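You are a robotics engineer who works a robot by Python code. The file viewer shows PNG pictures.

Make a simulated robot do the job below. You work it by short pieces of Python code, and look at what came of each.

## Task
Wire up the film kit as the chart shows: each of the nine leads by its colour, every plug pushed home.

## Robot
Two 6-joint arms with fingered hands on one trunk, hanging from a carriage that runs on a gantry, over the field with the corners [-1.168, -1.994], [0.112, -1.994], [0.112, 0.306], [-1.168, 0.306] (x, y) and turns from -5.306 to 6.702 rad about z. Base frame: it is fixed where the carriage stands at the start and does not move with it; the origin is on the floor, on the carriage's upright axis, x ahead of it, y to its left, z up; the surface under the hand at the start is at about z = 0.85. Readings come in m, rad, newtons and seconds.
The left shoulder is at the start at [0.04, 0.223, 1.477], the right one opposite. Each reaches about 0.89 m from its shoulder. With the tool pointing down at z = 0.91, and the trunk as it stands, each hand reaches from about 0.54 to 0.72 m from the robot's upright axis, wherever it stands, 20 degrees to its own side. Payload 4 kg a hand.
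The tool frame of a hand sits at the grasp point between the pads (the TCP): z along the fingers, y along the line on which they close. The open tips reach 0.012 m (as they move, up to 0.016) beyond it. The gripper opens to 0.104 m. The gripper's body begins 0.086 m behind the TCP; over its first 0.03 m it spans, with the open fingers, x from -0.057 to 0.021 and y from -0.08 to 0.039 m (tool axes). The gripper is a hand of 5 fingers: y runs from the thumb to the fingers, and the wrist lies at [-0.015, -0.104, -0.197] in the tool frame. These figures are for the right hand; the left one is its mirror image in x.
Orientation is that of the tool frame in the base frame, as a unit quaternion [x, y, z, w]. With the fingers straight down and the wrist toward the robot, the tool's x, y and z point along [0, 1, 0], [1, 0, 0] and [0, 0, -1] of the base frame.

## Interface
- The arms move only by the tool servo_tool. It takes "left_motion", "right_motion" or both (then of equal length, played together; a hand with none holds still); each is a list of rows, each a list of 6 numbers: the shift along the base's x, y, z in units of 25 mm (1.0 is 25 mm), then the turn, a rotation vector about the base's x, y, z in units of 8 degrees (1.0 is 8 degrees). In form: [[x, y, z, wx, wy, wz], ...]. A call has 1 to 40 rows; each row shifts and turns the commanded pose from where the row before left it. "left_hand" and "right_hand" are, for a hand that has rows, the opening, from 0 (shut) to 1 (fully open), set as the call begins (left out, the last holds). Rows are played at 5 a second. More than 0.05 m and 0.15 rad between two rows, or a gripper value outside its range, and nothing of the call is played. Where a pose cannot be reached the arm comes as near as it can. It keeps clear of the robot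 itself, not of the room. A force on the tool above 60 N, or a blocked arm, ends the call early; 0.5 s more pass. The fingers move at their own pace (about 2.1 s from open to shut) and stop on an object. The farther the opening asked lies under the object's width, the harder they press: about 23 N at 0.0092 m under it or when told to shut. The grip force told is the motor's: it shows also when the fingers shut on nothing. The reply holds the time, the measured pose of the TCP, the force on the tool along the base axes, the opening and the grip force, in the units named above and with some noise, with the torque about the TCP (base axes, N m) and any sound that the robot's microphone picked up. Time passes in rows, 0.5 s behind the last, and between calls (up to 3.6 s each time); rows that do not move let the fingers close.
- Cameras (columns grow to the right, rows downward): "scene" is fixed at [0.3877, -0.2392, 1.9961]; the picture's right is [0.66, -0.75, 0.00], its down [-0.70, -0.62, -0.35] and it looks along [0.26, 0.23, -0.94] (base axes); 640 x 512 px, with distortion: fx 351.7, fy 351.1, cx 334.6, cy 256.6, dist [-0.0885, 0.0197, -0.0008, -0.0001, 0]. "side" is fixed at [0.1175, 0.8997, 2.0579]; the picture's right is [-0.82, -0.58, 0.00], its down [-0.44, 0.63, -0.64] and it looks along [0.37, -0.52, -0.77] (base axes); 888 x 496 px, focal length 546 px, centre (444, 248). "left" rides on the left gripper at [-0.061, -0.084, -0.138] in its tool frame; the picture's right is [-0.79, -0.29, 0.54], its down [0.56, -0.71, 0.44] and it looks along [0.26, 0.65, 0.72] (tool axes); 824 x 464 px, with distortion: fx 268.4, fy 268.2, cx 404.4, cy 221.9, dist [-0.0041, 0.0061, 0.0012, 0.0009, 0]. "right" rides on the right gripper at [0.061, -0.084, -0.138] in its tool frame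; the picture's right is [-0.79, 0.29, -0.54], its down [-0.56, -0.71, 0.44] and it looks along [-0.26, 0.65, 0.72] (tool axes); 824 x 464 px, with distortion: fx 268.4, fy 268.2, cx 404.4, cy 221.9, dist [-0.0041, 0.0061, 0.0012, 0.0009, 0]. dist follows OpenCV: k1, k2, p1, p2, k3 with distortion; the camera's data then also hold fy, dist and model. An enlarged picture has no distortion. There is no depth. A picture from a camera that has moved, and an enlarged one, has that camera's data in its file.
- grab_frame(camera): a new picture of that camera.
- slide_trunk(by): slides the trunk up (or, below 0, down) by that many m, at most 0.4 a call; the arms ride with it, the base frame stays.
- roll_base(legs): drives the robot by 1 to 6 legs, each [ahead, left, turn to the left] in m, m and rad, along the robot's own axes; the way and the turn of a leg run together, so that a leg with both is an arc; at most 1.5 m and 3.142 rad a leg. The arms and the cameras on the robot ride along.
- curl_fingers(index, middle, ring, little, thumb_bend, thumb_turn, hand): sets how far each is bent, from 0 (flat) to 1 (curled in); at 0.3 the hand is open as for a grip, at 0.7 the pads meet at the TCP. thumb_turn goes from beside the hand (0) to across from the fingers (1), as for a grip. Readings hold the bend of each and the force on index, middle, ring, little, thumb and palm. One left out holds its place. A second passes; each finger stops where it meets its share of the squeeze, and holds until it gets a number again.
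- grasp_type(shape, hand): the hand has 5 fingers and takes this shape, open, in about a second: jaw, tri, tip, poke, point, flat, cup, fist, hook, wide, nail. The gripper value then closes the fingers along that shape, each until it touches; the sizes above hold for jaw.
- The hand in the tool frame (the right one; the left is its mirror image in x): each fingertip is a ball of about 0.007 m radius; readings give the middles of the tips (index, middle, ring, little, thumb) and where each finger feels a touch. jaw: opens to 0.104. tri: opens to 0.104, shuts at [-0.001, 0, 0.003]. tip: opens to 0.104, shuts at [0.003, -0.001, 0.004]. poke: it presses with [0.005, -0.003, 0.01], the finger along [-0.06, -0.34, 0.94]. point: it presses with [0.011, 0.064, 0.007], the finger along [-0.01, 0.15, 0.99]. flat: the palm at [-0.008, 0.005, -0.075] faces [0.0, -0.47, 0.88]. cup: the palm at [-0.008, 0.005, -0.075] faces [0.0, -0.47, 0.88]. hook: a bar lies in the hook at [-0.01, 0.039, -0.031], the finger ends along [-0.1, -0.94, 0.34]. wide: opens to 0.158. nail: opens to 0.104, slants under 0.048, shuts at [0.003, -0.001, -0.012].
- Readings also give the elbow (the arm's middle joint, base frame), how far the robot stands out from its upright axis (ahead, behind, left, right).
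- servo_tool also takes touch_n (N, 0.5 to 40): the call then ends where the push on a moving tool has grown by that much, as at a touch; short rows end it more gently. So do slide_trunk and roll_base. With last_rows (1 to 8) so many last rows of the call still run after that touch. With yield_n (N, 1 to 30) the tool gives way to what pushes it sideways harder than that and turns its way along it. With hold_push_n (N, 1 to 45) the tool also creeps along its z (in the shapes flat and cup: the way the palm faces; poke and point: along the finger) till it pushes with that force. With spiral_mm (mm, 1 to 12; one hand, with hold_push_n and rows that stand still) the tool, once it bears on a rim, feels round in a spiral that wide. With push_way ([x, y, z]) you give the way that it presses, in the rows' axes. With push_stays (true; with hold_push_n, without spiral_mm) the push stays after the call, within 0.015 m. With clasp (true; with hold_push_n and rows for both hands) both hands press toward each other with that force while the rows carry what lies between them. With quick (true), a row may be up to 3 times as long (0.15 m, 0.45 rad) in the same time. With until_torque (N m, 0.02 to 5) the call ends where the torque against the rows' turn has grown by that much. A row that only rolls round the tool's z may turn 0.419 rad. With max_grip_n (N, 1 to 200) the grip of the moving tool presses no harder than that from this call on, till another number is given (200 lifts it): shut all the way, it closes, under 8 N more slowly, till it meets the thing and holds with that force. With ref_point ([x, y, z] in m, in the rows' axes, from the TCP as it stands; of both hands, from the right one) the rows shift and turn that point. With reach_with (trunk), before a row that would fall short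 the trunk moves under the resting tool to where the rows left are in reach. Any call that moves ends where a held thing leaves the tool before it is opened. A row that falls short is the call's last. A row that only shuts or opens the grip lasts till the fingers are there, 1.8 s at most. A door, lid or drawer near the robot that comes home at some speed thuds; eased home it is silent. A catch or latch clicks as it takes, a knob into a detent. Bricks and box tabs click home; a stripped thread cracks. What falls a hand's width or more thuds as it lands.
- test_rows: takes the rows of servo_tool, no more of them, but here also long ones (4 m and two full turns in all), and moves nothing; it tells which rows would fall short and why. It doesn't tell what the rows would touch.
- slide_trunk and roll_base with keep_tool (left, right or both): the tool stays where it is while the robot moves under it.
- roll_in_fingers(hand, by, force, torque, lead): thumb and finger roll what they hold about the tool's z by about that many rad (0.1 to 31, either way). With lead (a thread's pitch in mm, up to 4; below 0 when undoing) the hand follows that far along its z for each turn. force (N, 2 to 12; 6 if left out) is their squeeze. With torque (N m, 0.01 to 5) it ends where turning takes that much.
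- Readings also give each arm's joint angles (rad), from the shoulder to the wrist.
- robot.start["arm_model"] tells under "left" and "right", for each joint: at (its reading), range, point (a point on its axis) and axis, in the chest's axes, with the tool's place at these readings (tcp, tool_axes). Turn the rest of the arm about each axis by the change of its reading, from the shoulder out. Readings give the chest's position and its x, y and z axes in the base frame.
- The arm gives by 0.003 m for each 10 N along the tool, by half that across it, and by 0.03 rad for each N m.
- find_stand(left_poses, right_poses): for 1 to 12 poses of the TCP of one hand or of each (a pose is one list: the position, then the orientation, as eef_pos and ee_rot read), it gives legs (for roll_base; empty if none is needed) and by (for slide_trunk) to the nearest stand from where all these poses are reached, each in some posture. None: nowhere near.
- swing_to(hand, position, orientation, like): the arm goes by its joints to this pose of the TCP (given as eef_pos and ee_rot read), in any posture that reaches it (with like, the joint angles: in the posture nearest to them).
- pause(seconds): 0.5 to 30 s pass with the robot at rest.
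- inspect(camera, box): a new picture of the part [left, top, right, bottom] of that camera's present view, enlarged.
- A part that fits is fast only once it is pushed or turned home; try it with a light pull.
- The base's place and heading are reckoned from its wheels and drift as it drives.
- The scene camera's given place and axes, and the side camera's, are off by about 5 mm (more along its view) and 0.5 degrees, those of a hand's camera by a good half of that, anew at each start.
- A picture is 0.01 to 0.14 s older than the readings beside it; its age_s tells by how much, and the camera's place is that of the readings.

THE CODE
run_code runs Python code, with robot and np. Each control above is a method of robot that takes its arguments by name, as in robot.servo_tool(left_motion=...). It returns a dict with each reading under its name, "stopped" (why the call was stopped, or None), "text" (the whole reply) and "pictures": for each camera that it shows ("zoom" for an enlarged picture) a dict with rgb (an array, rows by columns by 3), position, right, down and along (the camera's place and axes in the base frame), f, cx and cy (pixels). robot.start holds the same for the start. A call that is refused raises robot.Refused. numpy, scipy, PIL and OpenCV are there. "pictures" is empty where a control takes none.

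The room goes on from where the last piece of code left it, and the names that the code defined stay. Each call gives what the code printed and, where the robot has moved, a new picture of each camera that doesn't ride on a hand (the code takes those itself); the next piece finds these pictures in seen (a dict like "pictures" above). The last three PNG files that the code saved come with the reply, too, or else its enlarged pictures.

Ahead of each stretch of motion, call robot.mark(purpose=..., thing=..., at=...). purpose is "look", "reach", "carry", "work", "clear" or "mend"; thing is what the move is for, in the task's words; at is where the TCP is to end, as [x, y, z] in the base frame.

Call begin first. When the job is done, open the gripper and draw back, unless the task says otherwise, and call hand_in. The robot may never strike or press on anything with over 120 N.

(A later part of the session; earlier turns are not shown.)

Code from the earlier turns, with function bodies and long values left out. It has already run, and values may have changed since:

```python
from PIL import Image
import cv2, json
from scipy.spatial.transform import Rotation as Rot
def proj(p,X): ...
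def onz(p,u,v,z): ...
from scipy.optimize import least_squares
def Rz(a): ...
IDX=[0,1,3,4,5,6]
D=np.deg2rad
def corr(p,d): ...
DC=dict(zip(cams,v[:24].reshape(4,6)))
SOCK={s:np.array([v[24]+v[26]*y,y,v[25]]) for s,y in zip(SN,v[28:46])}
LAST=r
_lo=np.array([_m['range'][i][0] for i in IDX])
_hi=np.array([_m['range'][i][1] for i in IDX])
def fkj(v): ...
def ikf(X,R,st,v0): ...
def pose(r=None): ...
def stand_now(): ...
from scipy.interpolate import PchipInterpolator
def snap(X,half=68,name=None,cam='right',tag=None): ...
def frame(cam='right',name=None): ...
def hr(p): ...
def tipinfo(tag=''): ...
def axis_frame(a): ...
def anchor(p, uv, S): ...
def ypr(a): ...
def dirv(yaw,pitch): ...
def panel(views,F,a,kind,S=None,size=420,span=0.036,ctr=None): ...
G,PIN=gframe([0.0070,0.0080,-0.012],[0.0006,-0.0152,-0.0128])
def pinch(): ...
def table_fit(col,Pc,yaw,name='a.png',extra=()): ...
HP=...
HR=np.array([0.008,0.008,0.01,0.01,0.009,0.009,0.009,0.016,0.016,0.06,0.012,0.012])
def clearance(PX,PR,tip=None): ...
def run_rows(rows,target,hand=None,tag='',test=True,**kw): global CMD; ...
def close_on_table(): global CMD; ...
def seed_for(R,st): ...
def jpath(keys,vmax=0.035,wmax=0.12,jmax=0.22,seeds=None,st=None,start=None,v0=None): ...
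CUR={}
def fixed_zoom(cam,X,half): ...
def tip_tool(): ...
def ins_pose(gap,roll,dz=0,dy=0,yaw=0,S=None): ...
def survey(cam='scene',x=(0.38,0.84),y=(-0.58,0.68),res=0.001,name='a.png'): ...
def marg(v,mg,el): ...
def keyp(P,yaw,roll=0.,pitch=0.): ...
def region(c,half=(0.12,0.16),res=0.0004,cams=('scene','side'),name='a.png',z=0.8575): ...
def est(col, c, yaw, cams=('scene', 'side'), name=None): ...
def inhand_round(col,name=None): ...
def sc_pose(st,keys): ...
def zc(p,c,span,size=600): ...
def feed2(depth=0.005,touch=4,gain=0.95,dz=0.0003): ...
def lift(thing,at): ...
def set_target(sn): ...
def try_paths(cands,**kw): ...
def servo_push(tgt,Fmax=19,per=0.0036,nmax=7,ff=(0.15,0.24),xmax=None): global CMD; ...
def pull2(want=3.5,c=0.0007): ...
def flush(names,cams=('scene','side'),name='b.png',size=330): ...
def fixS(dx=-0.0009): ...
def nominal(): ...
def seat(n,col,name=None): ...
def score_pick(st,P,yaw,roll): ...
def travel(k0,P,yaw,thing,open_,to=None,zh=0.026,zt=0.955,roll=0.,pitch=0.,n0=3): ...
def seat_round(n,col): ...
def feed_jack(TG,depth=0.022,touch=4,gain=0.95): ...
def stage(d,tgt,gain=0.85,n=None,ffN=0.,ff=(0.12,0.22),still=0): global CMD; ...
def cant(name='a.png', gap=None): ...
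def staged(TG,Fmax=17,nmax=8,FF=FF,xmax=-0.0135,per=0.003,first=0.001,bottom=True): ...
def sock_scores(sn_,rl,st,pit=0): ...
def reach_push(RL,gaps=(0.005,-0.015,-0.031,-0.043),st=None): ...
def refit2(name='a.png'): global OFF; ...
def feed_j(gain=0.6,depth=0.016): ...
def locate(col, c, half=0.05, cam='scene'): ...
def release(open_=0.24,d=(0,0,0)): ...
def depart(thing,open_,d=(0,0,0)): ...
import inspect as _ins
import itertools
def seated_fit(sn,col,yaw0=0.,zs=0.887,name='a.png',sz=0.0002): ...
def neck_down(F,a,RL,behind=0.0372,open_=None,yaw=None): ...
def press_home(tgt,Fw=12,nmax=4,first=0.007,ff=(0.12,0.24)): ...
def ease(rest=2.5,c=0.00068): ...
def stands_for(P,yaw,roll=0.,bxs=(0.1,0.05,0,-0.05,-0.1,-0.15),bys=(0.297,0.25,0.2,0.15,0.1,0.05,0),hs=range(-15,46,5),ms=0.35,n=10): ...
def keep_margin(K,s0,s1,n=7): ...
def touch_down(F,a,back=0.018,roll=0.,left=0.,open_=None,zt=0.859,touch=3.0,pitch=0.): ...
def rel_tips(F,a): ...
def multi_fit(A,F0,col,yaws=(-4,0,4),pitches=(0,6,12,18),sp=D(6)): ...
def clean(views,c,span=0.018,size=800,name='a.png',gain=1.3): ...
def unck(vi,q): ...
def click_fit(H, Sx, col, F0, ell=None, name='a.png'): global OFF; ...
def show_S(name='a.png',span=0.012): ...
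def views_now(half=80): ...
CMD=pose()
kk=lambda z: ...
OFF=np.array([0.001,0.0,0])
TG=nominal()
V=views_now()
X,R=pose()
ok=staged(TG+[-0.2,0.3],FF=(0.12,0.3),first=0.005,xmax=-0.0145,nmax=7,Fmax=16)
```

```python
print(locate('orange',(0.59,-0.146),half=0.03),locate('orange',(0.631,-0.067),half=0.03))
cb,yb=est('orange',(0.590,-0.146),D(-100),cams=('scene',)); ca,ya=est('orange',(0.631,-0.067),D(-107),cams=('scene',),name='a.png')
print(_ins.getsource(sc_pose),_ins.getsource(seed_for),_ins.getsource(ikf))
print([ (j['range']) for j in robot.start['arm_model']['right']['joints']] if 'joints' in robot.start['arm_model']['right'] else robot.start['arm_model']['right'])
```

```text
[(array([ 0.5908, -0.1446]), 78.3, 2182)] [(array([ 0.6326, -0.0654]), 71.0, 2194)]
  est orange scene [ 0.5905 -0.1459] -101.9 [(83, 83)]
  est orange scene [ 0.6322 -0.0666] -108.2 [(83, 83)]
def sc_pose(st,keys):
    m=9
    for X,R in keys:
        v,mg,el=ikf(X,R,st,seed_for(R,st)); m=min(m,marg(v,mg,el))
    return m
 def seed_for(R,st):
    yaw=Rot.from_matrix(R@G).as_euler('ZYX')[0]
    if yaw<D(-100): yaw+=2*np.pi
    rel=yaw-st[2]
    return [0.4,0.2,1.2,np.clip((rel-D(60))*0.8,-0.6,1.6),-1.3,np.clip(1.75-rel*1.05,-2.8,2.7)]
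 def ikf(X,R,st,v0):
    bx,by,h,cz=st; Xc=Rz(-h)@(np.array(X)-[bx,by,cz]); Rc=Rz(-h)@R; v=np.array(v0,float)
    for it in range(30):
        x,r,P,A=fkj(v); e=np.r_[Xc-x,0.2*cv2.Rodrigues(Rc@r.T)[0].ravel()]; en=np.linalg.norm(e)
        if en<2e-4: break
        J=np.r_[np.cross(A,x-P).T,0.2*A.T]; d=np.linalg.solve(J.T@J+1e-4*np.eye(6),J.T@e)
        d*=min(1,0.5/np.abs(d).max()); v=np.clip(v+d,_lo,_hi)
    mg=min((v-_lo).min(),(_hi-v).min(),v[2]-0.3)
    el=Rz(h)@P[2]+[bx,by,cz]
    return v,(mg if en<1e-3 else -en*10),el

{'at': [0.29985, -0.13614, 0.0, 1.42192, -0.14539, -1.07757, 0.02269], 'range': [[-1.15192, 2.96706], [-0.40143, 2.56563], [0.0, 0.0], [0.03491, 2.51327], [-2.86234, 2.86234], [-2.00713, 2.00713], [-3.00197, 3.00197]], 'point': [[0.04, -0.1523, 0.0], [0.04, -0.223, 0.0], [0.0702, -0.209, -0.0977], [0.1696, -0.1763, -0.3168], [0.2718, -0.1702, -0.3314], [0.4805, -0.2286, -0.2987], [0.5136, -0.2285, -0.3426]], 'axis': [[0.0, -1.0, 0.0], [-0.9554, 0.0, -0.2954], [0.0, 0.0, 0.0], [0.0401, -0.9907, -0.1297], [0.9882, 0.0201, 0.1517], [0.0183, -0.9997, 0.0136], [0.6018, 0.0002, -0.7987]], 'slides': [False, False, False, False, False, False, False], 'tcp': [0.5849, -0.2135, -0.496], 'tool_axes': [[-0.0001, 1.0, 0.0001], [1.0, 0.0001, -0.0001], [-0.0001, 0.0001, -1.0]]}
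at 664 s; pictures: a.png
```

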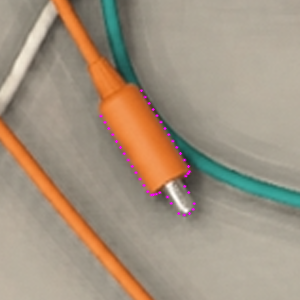

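```python
def seed2(yaw,st):
    rel=yaw-st[2]; return [0.4,0.2,1.2,np.clip((rel-D(60))*0.8,-0.6,1.6) if rel<D(200) else 0.8,-1.3,np.clip(1.75-rel*1.05,-2.8,2.8)]
def sp2(st,P,yaw,roll=0.):
    m=9; v=seed2(yaw,st)
    for z in (0.859,0.92):
        X,R=keyp([P[0],P[1],z],yaw,roll); v,mg,el=ikf(X,R,st,v); m=min(m,marg(v,mg,el))
    return round(float(m),2),np.round(v,2).tolist()
for yw in (yb-2*np.pi if yb>0 else yb, yb if yb>0 else yb+2*np.pi):
    res=[]
    for bx,by,h in itertools.product((0.1,0.0,-0.1),(0.297,0.2,0.1,0,-0.1,-0.2,-0.3,-0.4,-0.5,-0.6),range(-60,101,10)):
        if np.hypot(cb[0]-bx,cb[1]-by)>0.9: continue
        s,v=sp2((bx,by,D(h),1.41),cb,yw); res.append((s,bx,by,h,v))
    print(np.rad2deg(yw)); [print('  ',r) for r in sorted(res,reverse=True)[:14]]
```

```text
-101.91801852269258
   (-0.53, 0.0, -0.2, 50, [0.61, 0.54, 0.59, -2.42, 1.91, 1.02])
   (-1.14, 0.0, 0.2, 80, [-0.43, 0.97, 0.03, 1.81, -1.66, 3.0])
   (-1.17, 0.0, 0.297, 50, [0.24, 1.0, 0.24, 0.99, -1.74, 3.0])
   (-1.22, 0.1, 0.297, 0, [1.03, 0.18, 0.07, -0.02, -1.76, 3.0])
   (-1.22, 0.0, 0.297, 70, [-0.44, 1.0, 0.08, 1.75, -1.68, 3.0])
   (-1.25, 0.1, 0.297, 10, [0.65, 0.38, 0.7, 0.21, -2.01, 3.0])
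   (-1.25, 0.0, 0.297, 40, [0.51, 0.87, 0.3, 0.68, -1.8, 3.0])
   (-1.33, 0.1, 0.297, -10, [0.84, 0.01, 0.53, -0.11, -2.0, 3.0])
   (-1.38, 0.0, 0.297, 20, [0.72, 0.51, 0.53, 0.28, -2.01, 3.0])
   (-1.4, 0.0, 0.297, 80, [-1.07, 0.91, 0.53, 2.35, -1.53, 3.0])
   (-1.44, 0.1, 0.2, 0, [0.8, 0.04, 0.55, 0.01, -2.01, 3.0])
   (-1.47, 0.0, 0.2, 70, [-1.07, 1.22, 0.91, 2.36, -1.36, 3.0])
   (-1.47, 0.0, 0.2, 20, [1.08, 0.37, 0.03, 0.13, -1.7, 3.0])
   (-1.49, 0.1, 0.297, -20, [0.86, -0.14, 0.53, -0.22, -2.0, 3.0])
258.0819814773074
   (0.37, 0.1, -0.5, 90, [0.15, 0.8, 1.25, 1.44, -1.64, -1.2])
   (0.35, 0.1, -0.1, 60, [-0.39, 1.0, 1.79, 1.57, -1.55, -1.4])
   (0.35, 0.0, -0.3, 80, [-0.1, 1.0, 1.26, 1.65, -1.62, -1.49])
   (0.33, 0.0, -0.4, 90, [-0.04, 1.02, 1.07, 1.69, -1.59, -1.5])
   (0.32, 0.1, -0.2, 70, [-0.4, 1.03, 1.77, 1.63, -1.44, -1.29])
   (0.31, 0.1, -0.4, 80, [0.06, 0.75, 1.47, 1.4, -1.7, -1.18])
   (0.29, 0.1, -0.3, 80, [-0.38, 1.06, 1.69, 1.71, -1.35, -1.22])
   (0.28, 0.0, -0.2, 70, [-0.09, 0.96, 1.34, 1.56, -1.7, -1.54])
   (0.26, 0.1, -0.4, 90, [-0.34, 1.09, 1.55, 1.79, -1.3, -1.21])
   (0.25, 0.1, -0.5, 100, [-0.27, 1.1, 1.33, 1.87, -1.31, -1.25])
   (0.23, 0.1, 0.2, 40, [-0.42, 1.12, 1.52, 1.53, -1.67, -1.97])
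   (0.23, 0.1, 0, 50, [-0.33, 0.96, 1.74, 1.48, -1.71, -1.55])
   (0.22, 0.1, -0.3, 70, [-0.0, 0.7, 1.6, 1.34, -1.78, -1.22])
   (0.22, 0.0, 0, 60, [-0.37, 1.13, 1.36, 1.7, -1.6, -1.81])
at 664 s; pictures: none, as the robot has not moved
```

```python
def seed_for(R,st):
    yaw=Rot.from_matrix(R@G).as_euler('ZYX')[0]
    if yaw<D(-65): yaw+=2*np.pi
    rel=yaw-st[2]
    return [0.4,0.2,1.2,np.clip((rel-D(60))*0.8,-0.6,1.6),-1.3,np.clip(1.75-rel*1.05,-2.8,2.7)]
yb=yb%(2*np.pi); ya=ya%(2*np.pi)
res=[]
for by,h in itertools.product((0.297,0.25,0.2,0.15,0.1,0.05,0),range(28,62,4)):
  for bx in (0.1,0.05):
    st=(bx,by,D(h),1.41); res.append((sp2(st,cb,yb)[0],sp2(st,ca,ya)[0],sock_scores('DC1',-13,st)[0],sock_scores('MDC',14,st)[0],bx,by,h))
for r in sorted(res,reverse=True)[:14]: print(r)
print(); 
for r in sorted(res,key=lambda r:-min(r[0],r[2]))[:6]: print(r)
print(); 
for r in sorted(res,key=lambda r:-min(r[1],r[3]))[:6]: print(r)
print(); 
for r in sorted(res,key=lambda r:-min(r[:4]))[:6]: print(r)
print(stand_now())
```

```text
(0.3, 0.16, -0.09, 0.17, 0.1, 0, 52)
(0.26, 0.12, -0.13, 0.24, 0.1, 0.05, 48)
(0.25, 0.14, -0.17, 0.23, 0.05, 0.05, 52)
(0.24, 0.18, -0.29, -0.0, 0.05, 0, 56)
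(0.23, 0.09, 0.22, 0.26, 0.1, 0.2, 40)
(0.23, 0.08, -0.1, 0.29, 0.05, 0.1, 48)
(0.22, 0.11, 0.28, 0.31, 0.05, 0.25, 44)
(0.22, 0.08, 0.13, 0.31, 0.05, 0.2, 44)
(0.22, 0.07, 0.14, 0.26, 0.1, 0.1, 44)
(0.22, 0.06, 0.28, 0.29, 0.1, 0.297, 36)
(0.2, 0.06, -0.37, -0.11, 0.05, 0, 52)
(0.19, 0.15, 0.05, 0.29, 0.05, 0.15, 48)
(0.18, 0.16, 0.18, 0.24, 0.1, 0.15, 44)
(0.18, 0.03, -0.12, 0.32, 0.05, 0.15, 44)

(0.22, 0.06, 0.28, 0.29, 0.1, 0.297, 36)
(0.22, 0.11, 0.28, 0.31, 0.05, 0.25, 44)
(0.23, 0.09, 0.22, 0.26, 0.1, 0.2, 40)
(0.18, 0.02, 0.27, 0.28, 0.1, 0.25, 36)
(0.18, 0.16, 0.18, 0.24, 0.1, 0.15, 44)
(0.17, 0.02, 0.22, 0.28, 0.1, 0.15, 40)

(0.05, 0.24, 0.19, 0.25, 0.05, 0.15, 52)
(0.02, 0.25, 0.18, 0.23, 0.1, 0.25, 44)
(0.12, 0.23, 0.24, 0.28, 0.05, 0.25, 48)
(0.02, 0.22, 0.18, 0.22, 0.05, 0.2, 52)
(0.07, 0.21, 0.17, 0.22, 0.1, 0.2, 44)
(0.14, 0.21, -0.22, 0.25, 0.05, 0.1, 52)

(0.16, 0.16, 0.22, 0.25, 0.1, 0.25, 40)
(0.18, 0.16, 0.18, 0.24, 0.1, 0.15, 44)
(0.14, 0.19, 0.24, 0.27, 0.1, 0.297, 40)
(0.14, 0.2, 0.14, 0.22, 0.1, 0.1, 48)
(0.13, 0.2, 0.23, 0.28, 0.05, 0.2, 48)
(0.12, 0.23, 0.24, 0.28, 0.05, 0.25, 48)
(0.1002, 0.2996, 0.552, 1.4084)
at 664 s; pictures: none, as the robot has not moved
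```

```python
for h in (31.6,36,39,42):
    st=(0.1,0.298,D(h),1.41); print(h,sp2(st,cb,yb),sp2(st,ca,ya))
to=(0.1,0.298,D(39)); st=to+(1.4084,)
X,R=pose(); ka=(X+[-0.006,0,0.009],R); k0=(X+[-0.016,0,0.04],R)
# after the small turn the hand would be here:
def after_drive(X,R,to):
    bx,by,bh,_=stand_now(); Q=Rz(to[2]-bh); return np.array([to[0],to[1],0])+Q@(np.array(X)-[bx,by,0]),Q@R
for mids in ([(0.66,0.06,0.96,70),(0.6,-0.07,0.96,160)],[(0.68,0.08,0.96,60),(0.62,-0.05,0.96,140)],[(0.64,0.0,0.96,90),(0.59,-0.11,0.95,180)]):
    ks=[ka,k0]+[keyp(m[:3],D(m[3]),0) for m in mids]
    try: print(jpath(ks,0.04,0.13,0.22)[3])
    except AssertionError as ex: print(ex)
```

```text
31.6 (0.09, [-0.1, 0.95, 1.22, 1.19, -1.92, -2.28]) (-0.12, [0.18, 0.78, 1.11, 1.02, -2.01, -2.16])
36 (0.22, [-0.32, 1.09, 1.27, 1.41, -1.76, -2.24]) (0.06, [0.0, 0.91, 1.19, 1.23, -1.94, -2.09])
39 (0.17, [-0.49, 1.18, 1.29, 1.57, -1.62, -2.24]) (0.16, [-0.14, 1.0, 1.22, 1.38, -1.85, -2.06])
42 (0.09, [-0.67, 1.26, 1.29, 1.73, -1.48, -2.26]) (0.23, [-0.29, 1.09, 1.25, 1.53, -1.73, -2.06])
('ik', 4, np.float64(-0.06216634476664812), array([-1.02348648,  1.38973419,  1.2260753 , -0.21049345,  0.84497219,  1.43475955]))
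('ik', 4, np.float64(-0.2871149448770968), array([-0.96215357,  1.29490265,  1.3213855 , -0.29532503,  0.55956885,  1.76639394]))
('ik', 3, np.float64(-0.3804144736929346), array([-1.00531629,  1.23975684,  1.77011168, -0.39502551, -0.35862788,  2.50197   ]))
at 664 s; pictures: none, as the robot has not moved
```

```python
st=stand_now(); print(sock_scores('DC1',-13,st))
def world_fk(v,st):
    x,r,P,A=fkj(v); Q=Rz(st[2]); return Q@x+[st[0],st[1],st[3]],Q@r
def joint_keys(K0,K1,yaw1,us=(0.25,0.5,0.75),st=None,v0=None,v1=None,show=True):
    st=st or stand_now()
    v0,m0,_=ikf(*K0,st,np.array(LAST['right_joint angles'])[IDX] if v0 is None else v0); v1,m1,_=ikf(*K1,st,seed2(yaw1,st) if v1 is None else v1); out=[]
    for u in us:
        X,R=world_fk(v0*(1-u)+v1*u,st); out.append((X,R))
        if show: print(u,np.round(X+R@PIN,3),np.round(np.rad2deg(Rot.from_matrix(R@G).as_euler('ZYX')),0))
    return out,v0,v1
Pg=cb[:2]-0.004*dirv(yb,0)[:2]; K1=keyp([Pg[0],Pg[1],0.93],yb,0)
ks,v0,v1=joint_keys(k0,K1,yb,us=np.linspace(0.1,0.9,9)); print(np.round(v0,2),np.round(v1,2))
```

```text
(0.33, ([0.27, 0.17, 1.08, -0.67, -1.68, 2.46], 1.09))
0.1 [0.741 0.176 0.905] [24. 22. 22.]
0.2 [0.708 0.143 0.889] [53. 28. 35.]
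0.30000000000000004 [0.675 0.104 0.883] [83. 25. 50.]
0.4 [0.646 0.061 0.885] [109.  14.  60.]
0.5 [0.622 0.015 0.892] [132.   0.  62.]
0.6 [ 0.606 -0.03   0.901] [155. -13.  56.]
0.7000000000000001 [ 0.596 -0.072  0.909] [-179.  -22.   43.]
0.8 [ 0.592 -0.106  0.916] [-150.  -23.   26.]
0.9 [ 0.592 -0.13   0.922] [-124.  -15.   10.]
[ 0.5   0.17  1.12 -0.2  -1.83  2.38] [-0.13  0.99  1.27  1.24 -1.92 -2.24]
at 664 s; pictures: none, as the robot has not moved
```

```python
def jpath2(keys,VK,vmax=0.04,wmax=0.14,jmax=0.24,start=None,v0=None):
    # as jpath, with given joint seeds for each key
    st=stand_now(); X0,R0_=start or CMD; K=[(X0,R0_)]+list(keys); V=[]
    for i,(X,R) in enumerate(K):
        s_=(np.array(LAST['right_joint angles'])[IDX] if v0 is None else v0) if i==0 else (V[-1] if VK[i-1] is None else VK[i-1])
        v,mg,el=ikf(X,R,st,s_); assert mg>-0.002 or i==0,('ik',i,mg,v); V.append(v)
    V=np.array(V); Q=Rz(st[2])
    seg=[max(np.linalg.norm(K[i+1][0]-K[i][0])/vmax,np.linalg.norm(Rot.from_matrix(K[i+1][1]@K[i][1].T).as_rotvec())/wmax,np.abs(V[i+1]-V[i]).max()/jmax,0.3) for i in range(len(keys))]
    s=np.r_[0,np.cumsum(seg)]; f=PchipInterpolator(s,V); fx=PchipInterpolator(s,np.array([k[0] for k in K]))
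    uu=np.linspace(0,s[-1],160); XX=fx(uu); RR=[Q@fkj(v)[1] for v in f(uu)]; VV=[V[0]]; mgs=[]; ez=9
    for X,R in zip(XX[1:],RR[1:]): v,mg,el=ikf(X,R,st,VV[-1]); VV.append(v); mgs.append(mg); ez=min(ez,el[2])
    VV=np.array(VV)
    cost=np.r_[0,np.cumsum([max(np.linalg.norm(XX[i+1]-XX[i])/vmax,np.linalg.norm(cv2.Rodrigues(RR[i+1]@RR[i].T)[0])/wmax,np.abs(VV[i+1]-VV[i]).max()/jmax) for i in range(159)])]
    n=max(3,int(np.ceil(cost[-1]+1.8))); w=np.ones(n); w[0]=w[-1]=0.35; w[1]=0.8; w[-2]=0.75
    u=np.interp(np.r_[0,np.cumsum(w)]/w.sum()*cost[-1],cost,uu)
    PX=fx(u); PR=np.array([Q@fkj(v)[1] for v in f(u)]); PX[0],PR[0]=X0,R0_; PX[-1],PR[-1]=keys[-1]
    dX=np.diff(PX,axis=0); dR=np.array([Rot.from_matrix(PR[i+1]@PR[i].T).as_rotvec() for i in range(n)])
    info=dict(n=n,margin=round(float(min(mgs)),2),min_q6=round(float(np.abs(VV[:,4]).min()),2),max_q2=round(float(VV[:,1].max()),2),elbow_z=round(float(ez),3),end=np.round(VV[-1],2).tolist(),wrow=round(float(np.linalg.norm(dR,axis=1).max()),3))
    return np.c_[dX/0.025,dR/D(8)].tolist(),PX,PR,info
us=(0.25,0.5,0.75); ks,v0,v1=joint_keys(k0,K1,yb,us=us,show=False)
ks=[(np.r_[X[:2],z],R) for (X,R),z in zip(ks,(0.955,0.975,0.955))]
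Kh=keyp([Pg[0]+OFF[0],Pg[1]+OFF[1],0.887],yb,0); K1=keyp([Pg[0],Pg[1],0.92],yb,0)
keys=[ka,k0]+ks+[K1,Kh]; VK=[None,None]+[v0*(1-u)+v1*u for u in us]+[v1,None]
rows,PX,PR,info=jpath2(keys,VK,start=pose()); print(info,clearance(PX[1:],PR[1:]))
```

```text
Traceback (most recent call last):
  File "code290", line 25, in <module>
    rows,PX,PR,info=jpath2(keys,VK,start=pose()); print(info,clearance(PX[1:],PR[1:]))
                    ~~~~~~^^^^^^^^^^^^^^^^^^^^^^
  File "code290", line 7, in jpath2
    v,mg,el=ikf(X,R,st,s_); assert mg>-0.002 or i==0,('ik',i,mg,v); V.append(v)
                                   ^^^^^^^^^^^^^^^^^
AssertionError: ('ik', 3, np.float64(-0.27566677467794226), array([ 0.3330749 ,  0.44534076,  1.42023601,  0.2491586 , -2.00713   ,  1.2621514 ]))
at 664 s; pictures: none, as the robot has not moved
```

```python
def mid_keys(v0,v1,P0,P1,us,zs,q6=-1.45,st=None):
    st=st or stand_now(); ks=[]; VK=[]
    for u,z in zip(us,zs):
        vv=v0*(1-u)+v1*u; vv[4]=q6; P=np.array(P0)*(1-u)+np.array(P1)*u; P[2]=z
        def r_(q):
            X,R=world_fk(np.r_[q,vv[3:]],st); return X+R@PIN-P
        o=least_squares(r_,vv[:3],bounds=(_lo[:3]+0.1,_hi[:3]-0.1)); v=np.r_[o.x,vv[3:]]; X,R=world_fk(v,st); ks.append((X,R)); VK.append(v)
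        print('   ',u,np.round(v,2),np.round(X+R@PIN,3),np.round(np.rad2deg(Rot.from_matrix(R@G).as_euler('ZYX')),0))
    return ks,VK
ks,VM=mid_keys(v0,v1,k0[0]+k0[1]@PIN,[Pg[0],Pg[1],0.92],(0.25,0.5,0.75),(0.955,0.97,0.955),q6=-1.6)
keys=[ka,k0]+ks+[K1,Kh]; VK=[None,None]+VM+[v1,None]
rows,PX,PR,info=jpath2(keys,VK,start=pose()); print(info,clearance(PX[1:],PR[1:]))
```

```text
0.25 [ 0.06  0.51  1.7   0.16 -1.6   1.22] [0.725 0.119 0.955] [74. 14. 17.]
    0.5 [-0.08  0.77  1.78  0.52 -1.6   0.07] [0.68  0.032 0.97 ] [151.  21.  40.]
    0.75 [-0.27  0.97  1.77  0.88 -1.6  -1.09] [ 0.636 -0.055  0.955] [-141.   -3.   41.]
{'n': 39, 'margin': 0.08, 'min_q6': 1.55, 'max_q2': 1.08, 'elbow_z': 1.093, 'end': [0.01, 0.85, 1.07, 1.02, -1.91, -2.38], 'wrow': 0.139} ((0.004, 0, 2, 0), 0.044)
at 664 s; pictures: none, as the robot has not moved
```

```python
_=depart('purple lead',0.17); CMD=pose()
X,R=pose(); ka=(X+[-0.006,0,0.009],R); k0=(X+[-0.016,0,0.04],R)
robot.mark(purpose='reach',thing='orange lead',at=[float(Pg[0]),float(Pg[1]),0.859])
keys=[ka,k0]+ks+[K1,Kh]
rows,PX,PR,info=jpath2(keys,VK); print(info,clearance(PX[1:],PR[1:]))
run_rows(rows+[[0]*6]*(40-len(rows)>0),keys[-1],hand=0.22,tag='travel'); tipinfo()
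seat_round('MOUT','purple'); seat_round('IN3','green'); flush(['MOUT','IN3'],size=400)
F,a=table_fit('orange',cb[:2]+OFF[:2],yb)
```

```text
open t 666.0   X [0.7817 0.203  0.8808] F [0.4, -0.7, 0.0] T [0.05, -0.01, 0.0] w 0.0194 ff 0.0 0.1 0.0
{'n': 39, 'margin': 0.08, 'min_q6': 1.55, 'max_q2': 1.08, 'elbow_z': 1.093, 'end': [0.01, 0.85, 1.07, 1.02, -1.91, -2.38], 'wrow': 0.139} ((0.006, 0, 2, 0), 0.044)
travel t 674.3   X [ 0.5898 -0.1389  0.8724] F [0.1, 0.0, 0.5] T [-0.02, 0.0, 0.0] w 0.0215 ff 0.1 0.1 0.0
    err mm [ 0.3  3.1 -1.5] deg [ 0.4 -0.1  0. ]
    tips z [0.8855 0.8853] [ 0.0083  0.0184 -0.0121] [ 0.     -0.0195 -0.0125] dist 0.0388 gf 0.1
MOUT purple front - face (mm), scene and side [-0.1, -0.3]
IN3 green front - face (mm), scene and side [-0.0, -0.1]
fit centre [ 0.5903 -0.1487  0.8548] yaw -100.9 [(88, 97)]
at 674 s; pictures: scene, side, b.png, a.png
```

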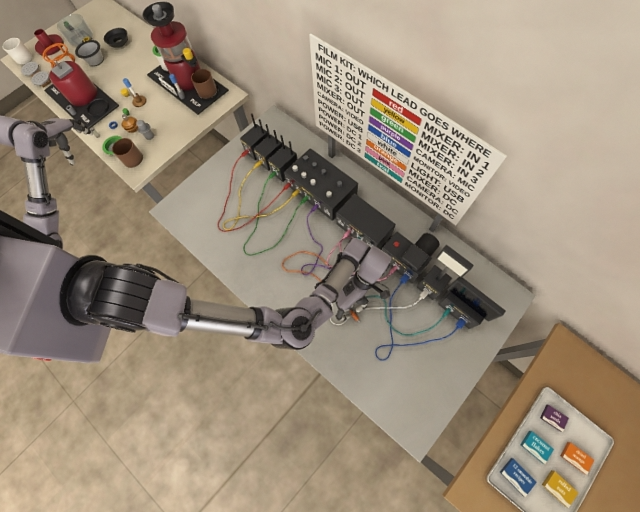

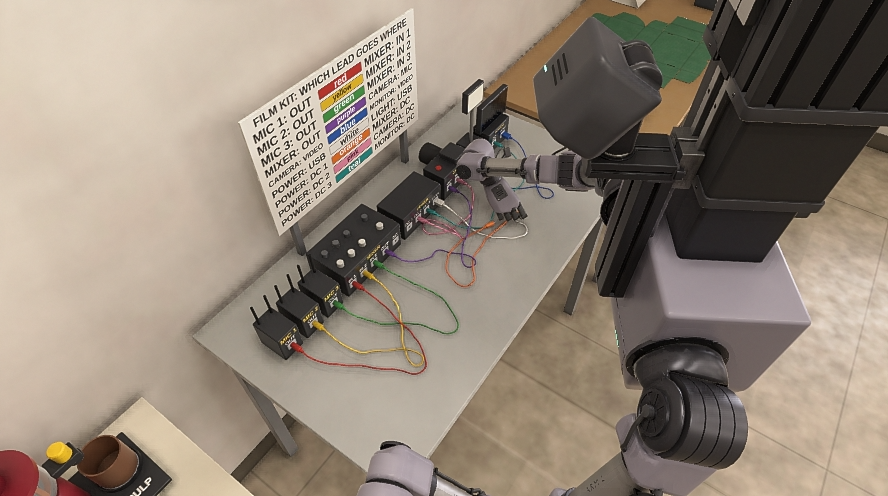

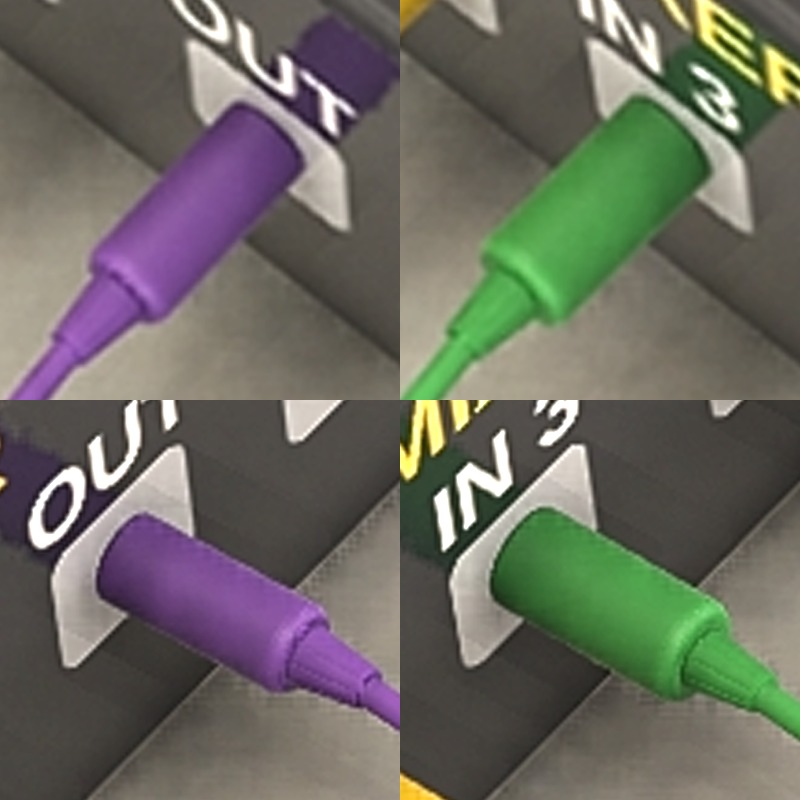

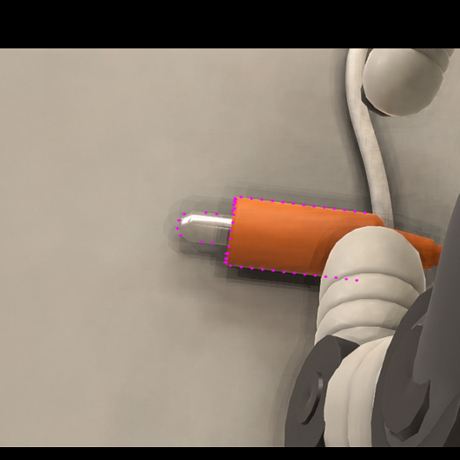

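```python
d=touch_down(F,a,0.0165)
frame(); snap(F-0.012*a,110,name='a.png')
```

```text
touch t 677.5 STOP stopped in row 13 (right hand): the force on the tool changed by as mu X [ 0.5909 -0.1449  0.8447] F [-0.1, 1.1, 1.5] T [0.0, 0.01, 0.02] w 0.023 ff 0.0 1.2 0.1
    tips z [0.8576 0.8586] [ 0.0083  0.0184 -0.0121] [ 0.0013 -0.0191 -0.013 ] dist 0.0382 gf 0.0
    [None, None, None, None, [-0.0045, -0.0126, -0.0059]]
    index, thumb vs plug front [array([-19.4, -19.8,   2.8]), array([-16.1,  18.2,   3.8])]
at 677 s; pictures: scene, side, a.png
```

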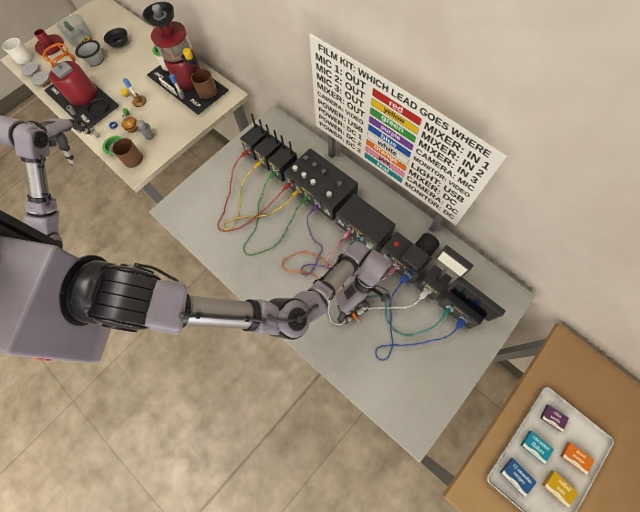

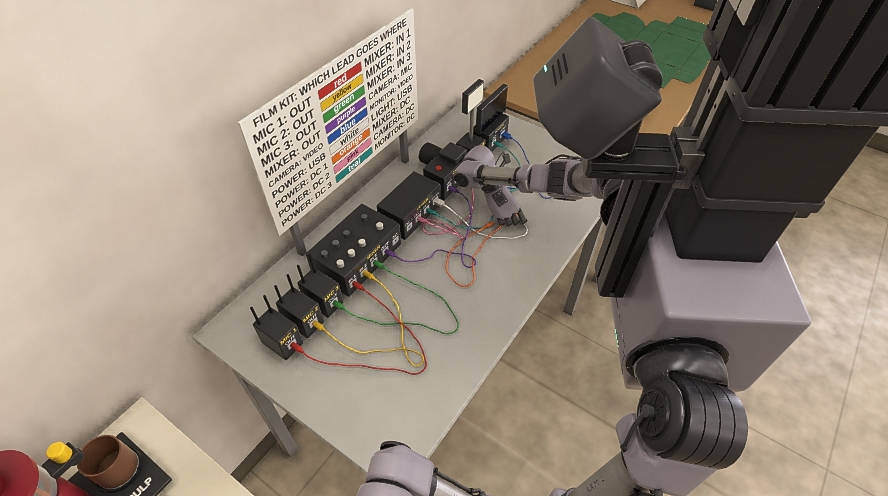

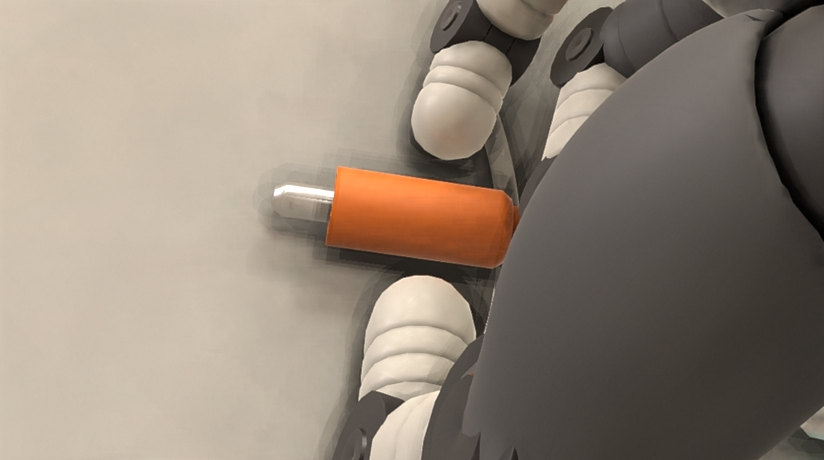

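```python
close_on_table(); rel_tips(F,a)
lift('orange lead',SOCK['DC1']-[0.018,0,0.015])
inhand_round('orange','a.png')
T=region((0.6,-0.1),half=(0.09,0.1),res=0.0003,name='b.png',cams=('scene','side'))
```

```text
close t 679.3   X [ 0.5906 -0.1465  0.8449] F [-1.0, -0.3, 3.0] T [0.0, 0.01, -0.02] w 0.008 ff 4.4 5.3 0.1
    tips z [0.8579 0.859 ] [ 0.0067  0.0089 -0.012 ] [-0.0006 -0.0126 -0.0144] dist 0.0228 gf 4.6
    index, thumb vs plug front [array([-16.7, -10.2,   3. ]), array([-18.4,  12.6,   4.2])]
lift t 680.3   X [ 0.591  -0.1463  0.8668] F [0.9, -0.6, 0.4] T [-0.02, 0.01, 0.0] w 0.0054 ff 10.3 10.5 0.1
    tips z [0.8804 0.88  ] [ 0.0075  0.0075 -0.0123] [-0.0011 -0.0121 -0.0136] dist 0.0214 gf 10.5
in hand [(49, 74)] [14.6 -7.9 -4. ] [ 0.838 -0.396  0.374] guess [17.6 -9.2 -4.1]
at 681 s; pictures: scene, side, a.png, b.png
```

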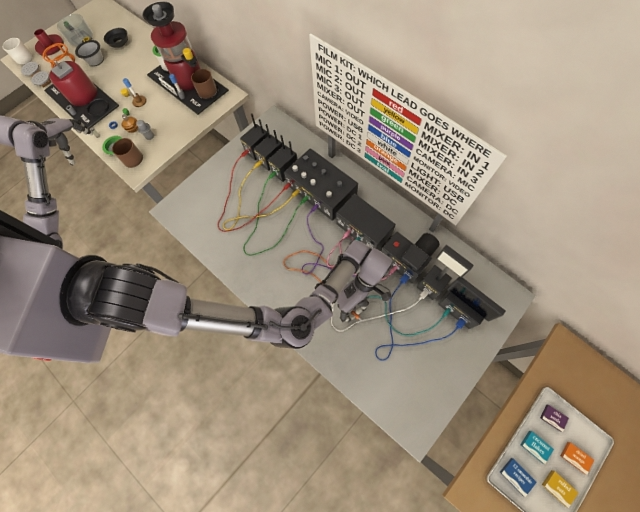

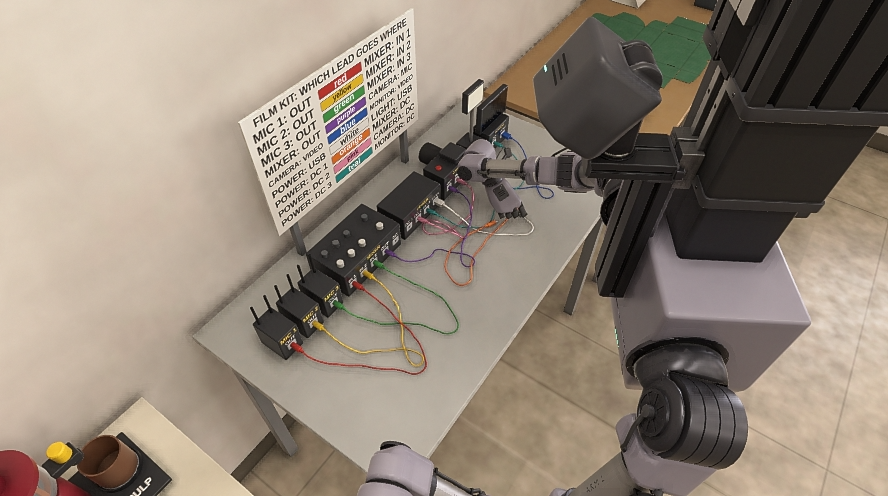

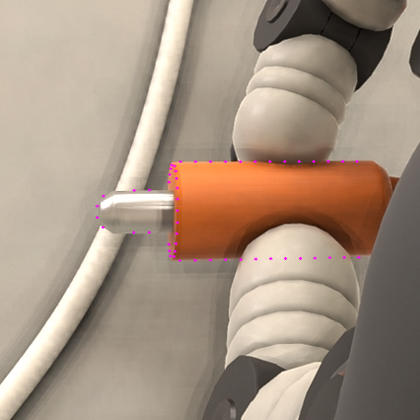

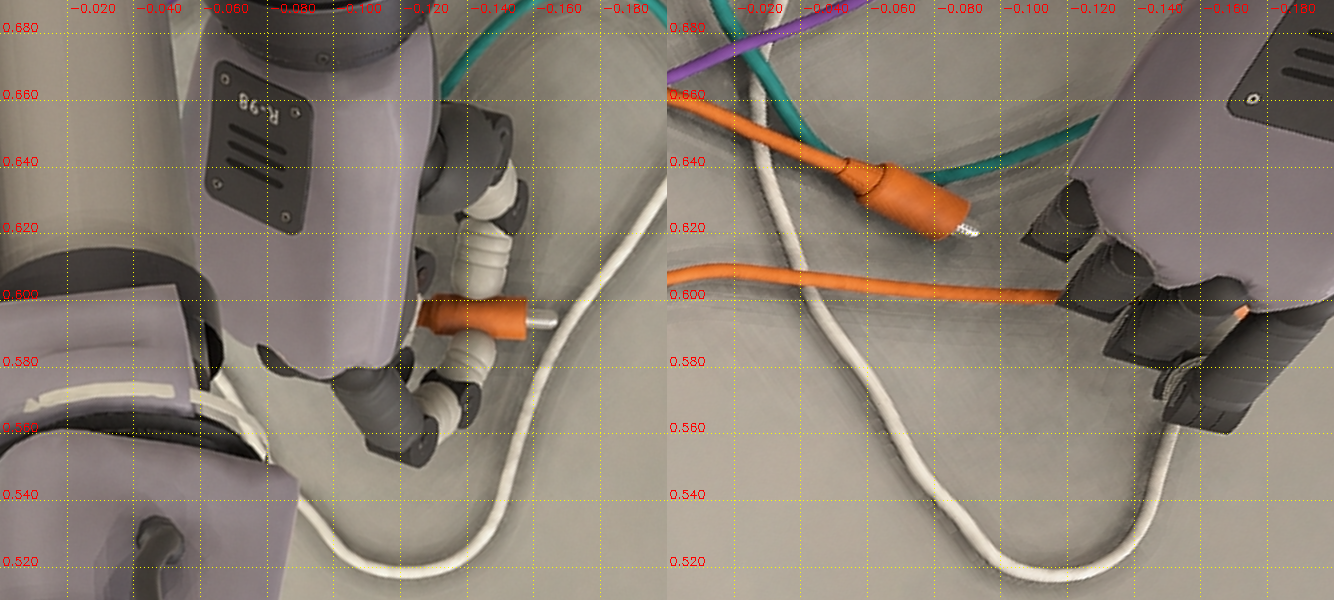

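```python
OFF=np.array([0.0005,-0.001,0]); set_target('DC1'); CUR['S'][2]=0.888; CUR['zs']=0.888; RL=D(-14)
X,R=pose(); k0=(X+[0.002,0.012,0.04],R); K1=ins_pose(0.05,RL,0.045); K2=ins_pose(0.036,RL,0.014); K3=ins_pose(0.027,RL,0.001)
_,v0,v1=joint_keys(k0,K1,0,us=(),show=False); print(np.round(v0,2),np.round(v1,2),np.round(np.rad2deg(Rot.from_matrix(K3[1]@G).as_euler('ZYX')),1))
ks,VM=mid_keys(v0,v1,k0[0]+k0[1]@PIN,K1[0]+K1[1]@PIN,(0.25,0.5,0.75),(0.965,0.99,0.975),q6=-1.6)
keys=[k0]+ks+[K1]; VK=[None]+VM+[v1]
rows,PX,PR,info=jpath2(keys,VK); print(info,clearance(PX[1:],PR[1:],tip_tool()))
keys=[k0]+ks+[K1,K3]; VK=[None]+VM+[v1,None]
rows,PX,PR,info=jpath2(keys,VK); print(info,clearance(PX[1:],PR[1:],tip_tool()))
```

```text
[-0.08  0.94  1.24  1.17 -1.94 -2.27] [ 0.29  0.16  1.16 -0.69 -1.82  2.54] [ -7.6  -4.3 -13.9]
    0.25 [-0.37  0.98  1.86  0.7  -1.6  -1.07] [ 0.629 -0.076  0.965] [-137.   -6.   50.]
    0.5 [-0.26  0.82  1.92  0.24 -1.6   0.13] [ 0.662 -0.018  0.99 ] [158.  36.  51.]
    0.75 [-0.15  0.53  1.83 -0.23 -1.6   1.34] [0.695 0.041 0.975] [62. 28. -2.]
{'n': 40, 'margin': 0.06, 'min_q6': 1.58, 'max_q2': 1.04, 'elbow_z': 1.08, 'end': [0.29, 0.16, 1.16, -0.69, -1.82, 2.54], 'wrow': 0.138} ((0.047, 39, 12, 0), 0.065)
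{'n': 41, 'margin': 0.06, 'min_q6': 1.59, 'max_q2': 1.04, 'elbow_z': 1.078, 'end': [0.4, 0.16, 0.86, -0.68, -1.66, 2.65], 'wrow': 0.139} ((0.024, 40, 12, 0), 0.04)
at 681 s; pictures: none, as the robot has not moved
```

```python
keys=[k0]+ks+[K1]; VK=[None]+VM+[v1]
rows,PX,PR,info=jpath2(keys,VK)
run_rows(rows,keys[-1],tag='carry'); tipinfo()
inhand_round('orange','a.png'); print(ypr(pose()[1]@CUR['a']))
T=survey('scene',x=(0.38,0.84),y=(-0.35,0.3),res=0.0006,name='b.png')
```

```text
carry t 689.1   X [0.7274 0.0938 0.923 ] F [0.0, -1.7, -0.1] T [-0.01, 0.03, 0.02] w 0.0055 ff 9.7 10.1 0.0
    err mm [-1.   0.6 -1. ] deg [-0.2 -0.2  0.3]
    tips z [0.9384 0.9332] [ 0.0075  0.0075 -0.0123] [-0.001  -0.012  -0.0143] dist 0.0214 gf 10.7
in hand [(62, 76)] [14.7 -8.7 -5.2] [ 0.851 -0.421  0.313] guess [17.6 -9.4 -4.7]
[2.4 3.4]
at 689 s; pictures: scene, side, a.png, b.png
```

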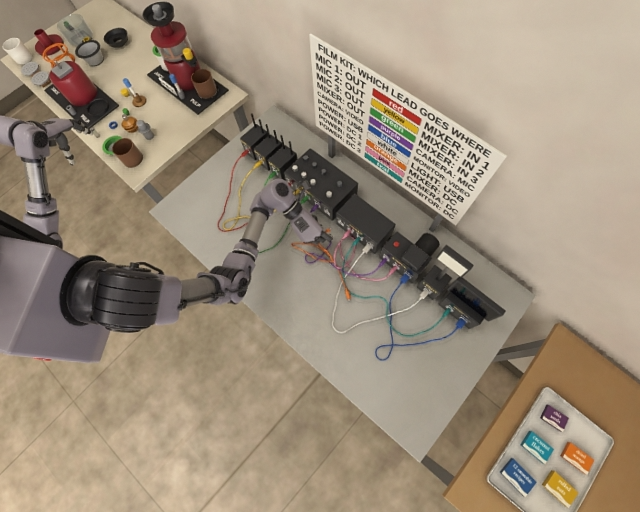

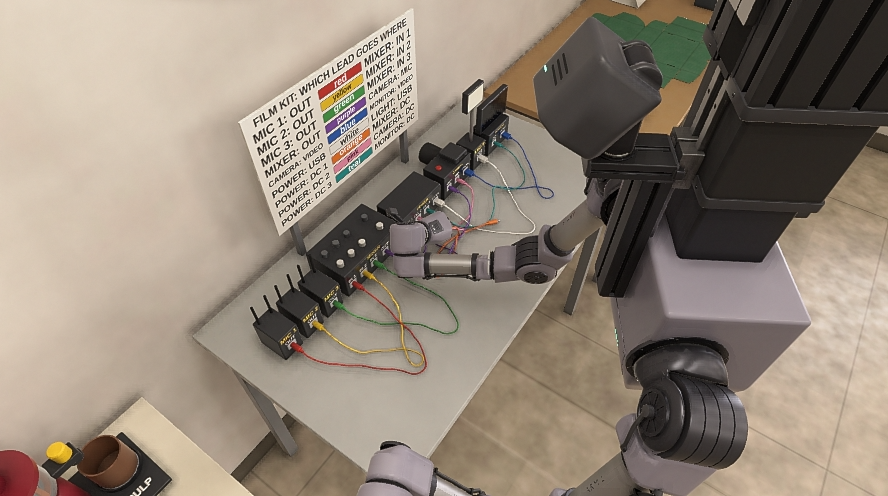

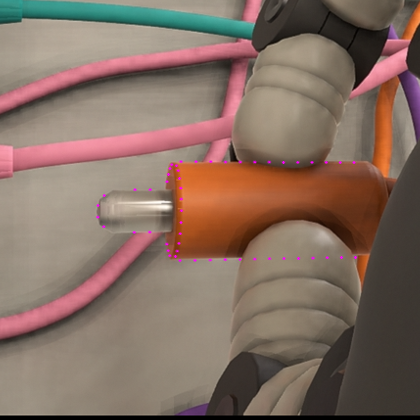

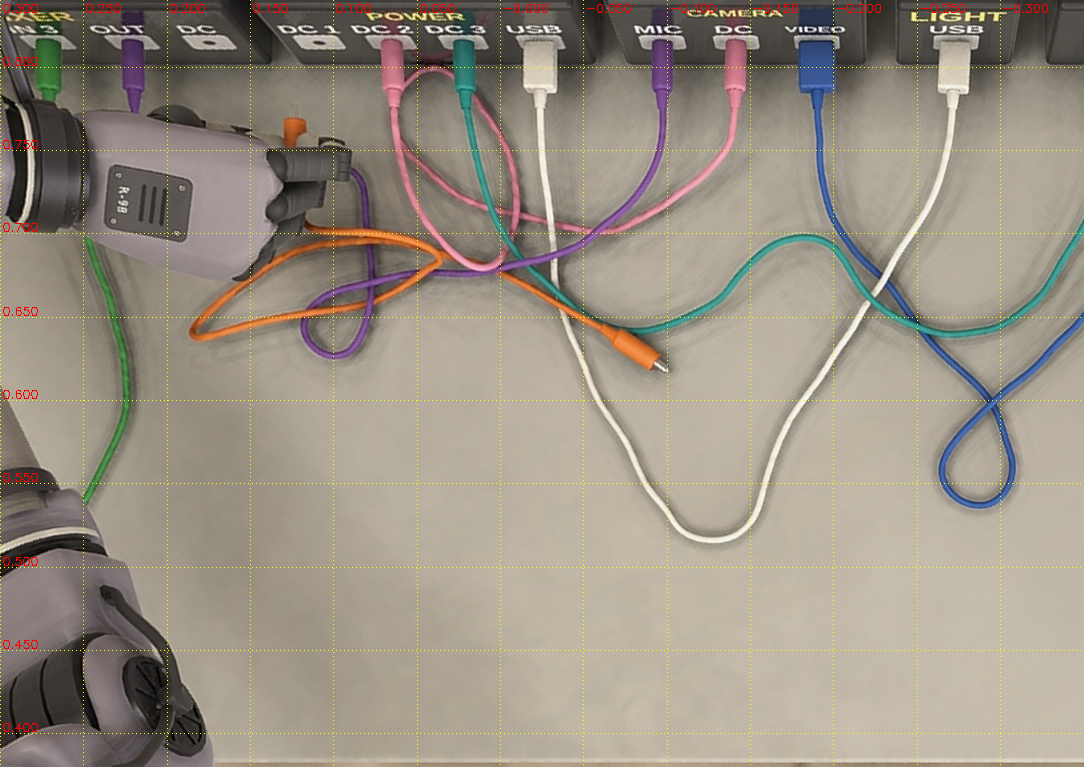

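```python
X,R=pose(); F=X+R@CUR['F']; a=R@CUR['a']; c=F+[0,0.035,0.01]
B=corr(fixed_zoom('scene',c,54),DC['scene']) if False else fixed_zoom('scene',c,54); C=fixed_zoom('side',c,74)
ims=[]
for p in (B,C):
    im=np.ascontiguousarray(np.clip(zc(p,c,0.07,760)*1.3,0,255).astype(np.uint8)); ppm=p['f']/np.linalg.norm(c-p['position']); sc=760/(2*0.07*ppm); u0=np.array(proj(p,c))
    for Pw,r in list(zip(X+HP@R.T,HR))[:9]+[(F,0.002)]:
        q=(np.array(proj(p,Pw+[-OFF[0],-OFF[1],0.003]))-u0)*sc+380; cv2.circle(im,(int(q[0]),int(q[1])),int(r*ppm*sc),(0,255,255),1,cv2.LINE_AA)
    ims.append(im)
Image.fromarray(np.hstack(ims)).save('a.png')
print(np.round((X+HP@R.T-F)@axis_frame(a)*1000,0).tolist())
frame(name='b.png')
```

```text
[[-21.0, -21.0, 8.0], [-9.0, 19.0, -2.0], [-1.0, 40.0, -3.0], [-40.0, -39.0, 40.0], [-39.0, -4.0, 18.0], [-56.0, 6.0, 13.0], [-74.0, 18.0, 11.0], [30.0, 96.0, 124.0], [39.0, 99.0, 129.0], [-45.0, 157.0, 142.0], [-35.0, -1.0, 72.0], [-95.0, 21.0, 43.0]]
at 689 s; pictures: a.png, b.png
```

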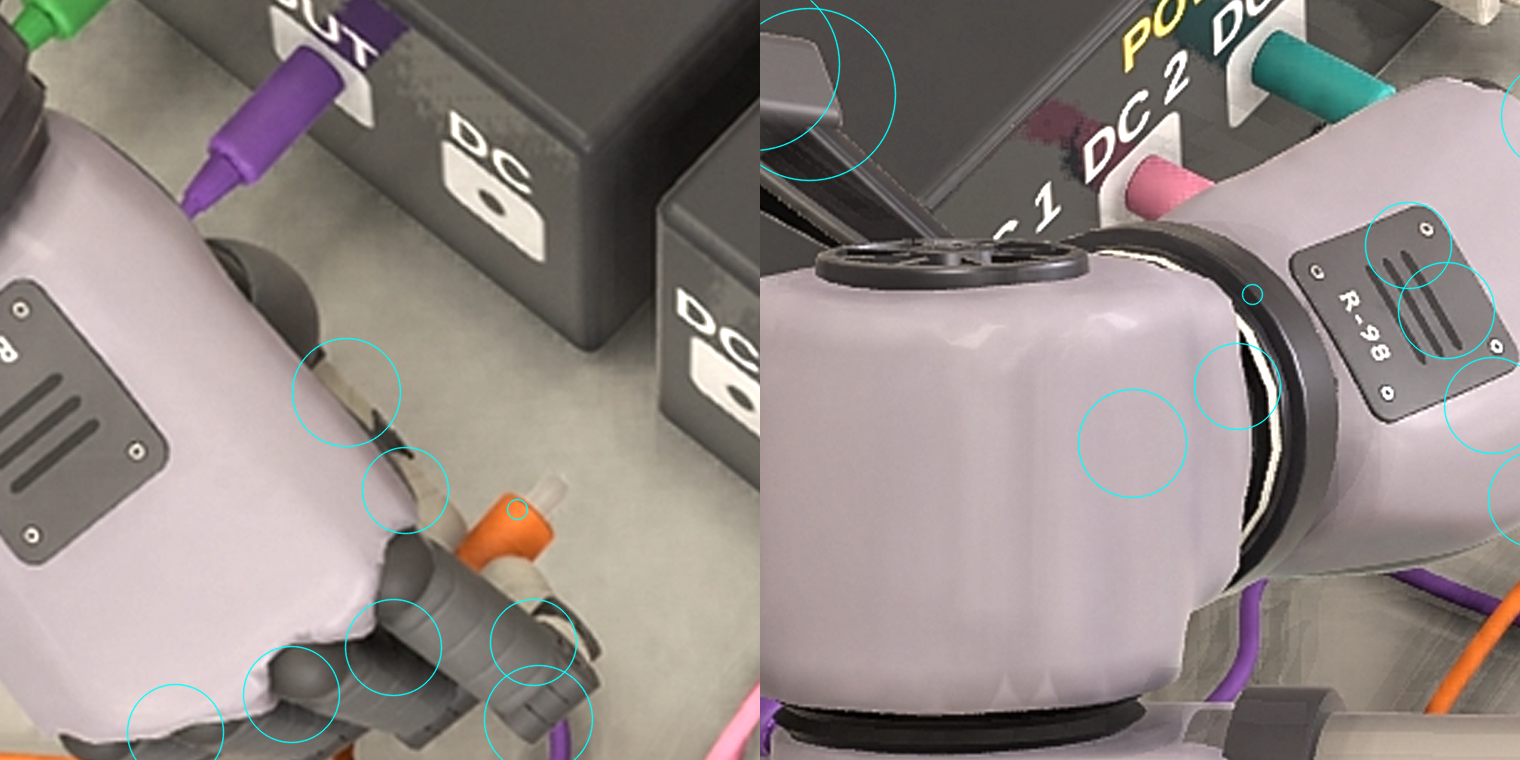

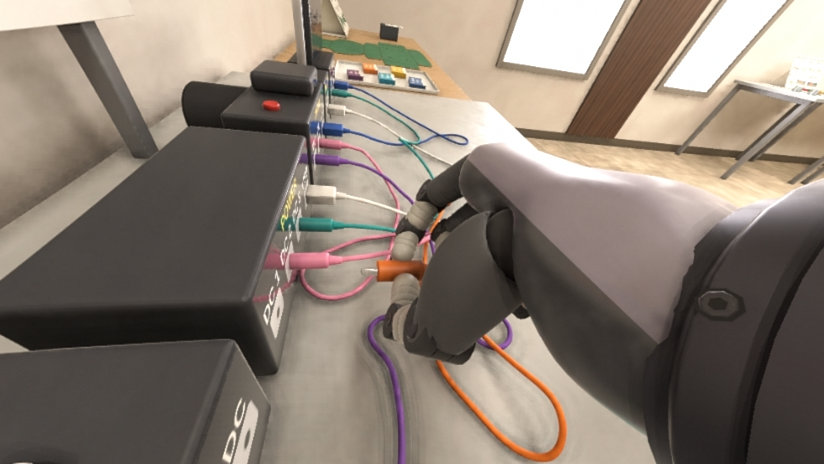

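```python
A=hr(snap(F+[0,0.055,0.035],200,name='a.png')); 
ppm=B['f']/np.linalg.norm(c-B['position']); sc=760/(2*0.07*ppm); u0=np.array(proj(B,c)); back=lambda q:u0+(np.array(q,float)-380)/sc
Bs=anchor(B,back((524,508)),F)
for q in ((320,330),(310,295),(285,260),(245,241),(385,415),(412,455)):
    print(q,[np.round((onz(Bs,*back(q),F[2]+h)-F)*1000,0).tolist() for h in (0,0.015,0.03,0.045)])
print(np.round((A['position']-F)*1000))
```

```text
(320, 330) [[2.0, 52.0, 0.0], [-3.0, 47.0, 15.0], [-8.0, 41.0, 30.0], [-13.0, 36.0, 45.0]]
(310, 295) [[6.0, 59.0, 0.0], [1.0, 53.0, 15.0], [-4.0, 48.0, 30.0], [-9.0, 42.0, 45.0]]
(285, 260) [[9.0, 67.0, 0.0], [4.0, 61.0, 15.0], [-2.0, 56.0, 30.0], [-7.0, 50.0, 45.0]]
(245, 241) [[7.0, 75.0, 0.0], [2.0, 70.0, 15.0], [-3.0, 64.0, 30.0], [-9.0, 58.0, 45.0]]
(385, 415) [[-3.0, 32.0, 0.0], [-8.0, 27.0, 15.0], [-13.0, 21.0, 30.0], [-18.0, 16.0, 45.0]]
(412, 455) [[-6.0, 23.0, 0.0], [-10.0, 18.0, 15.0], [-15.0, 12.0, 30.0], [-20.0, 7.0, 45.0]]
[ 16.  98. 125.]
at 689 s; pictures: a.png
```

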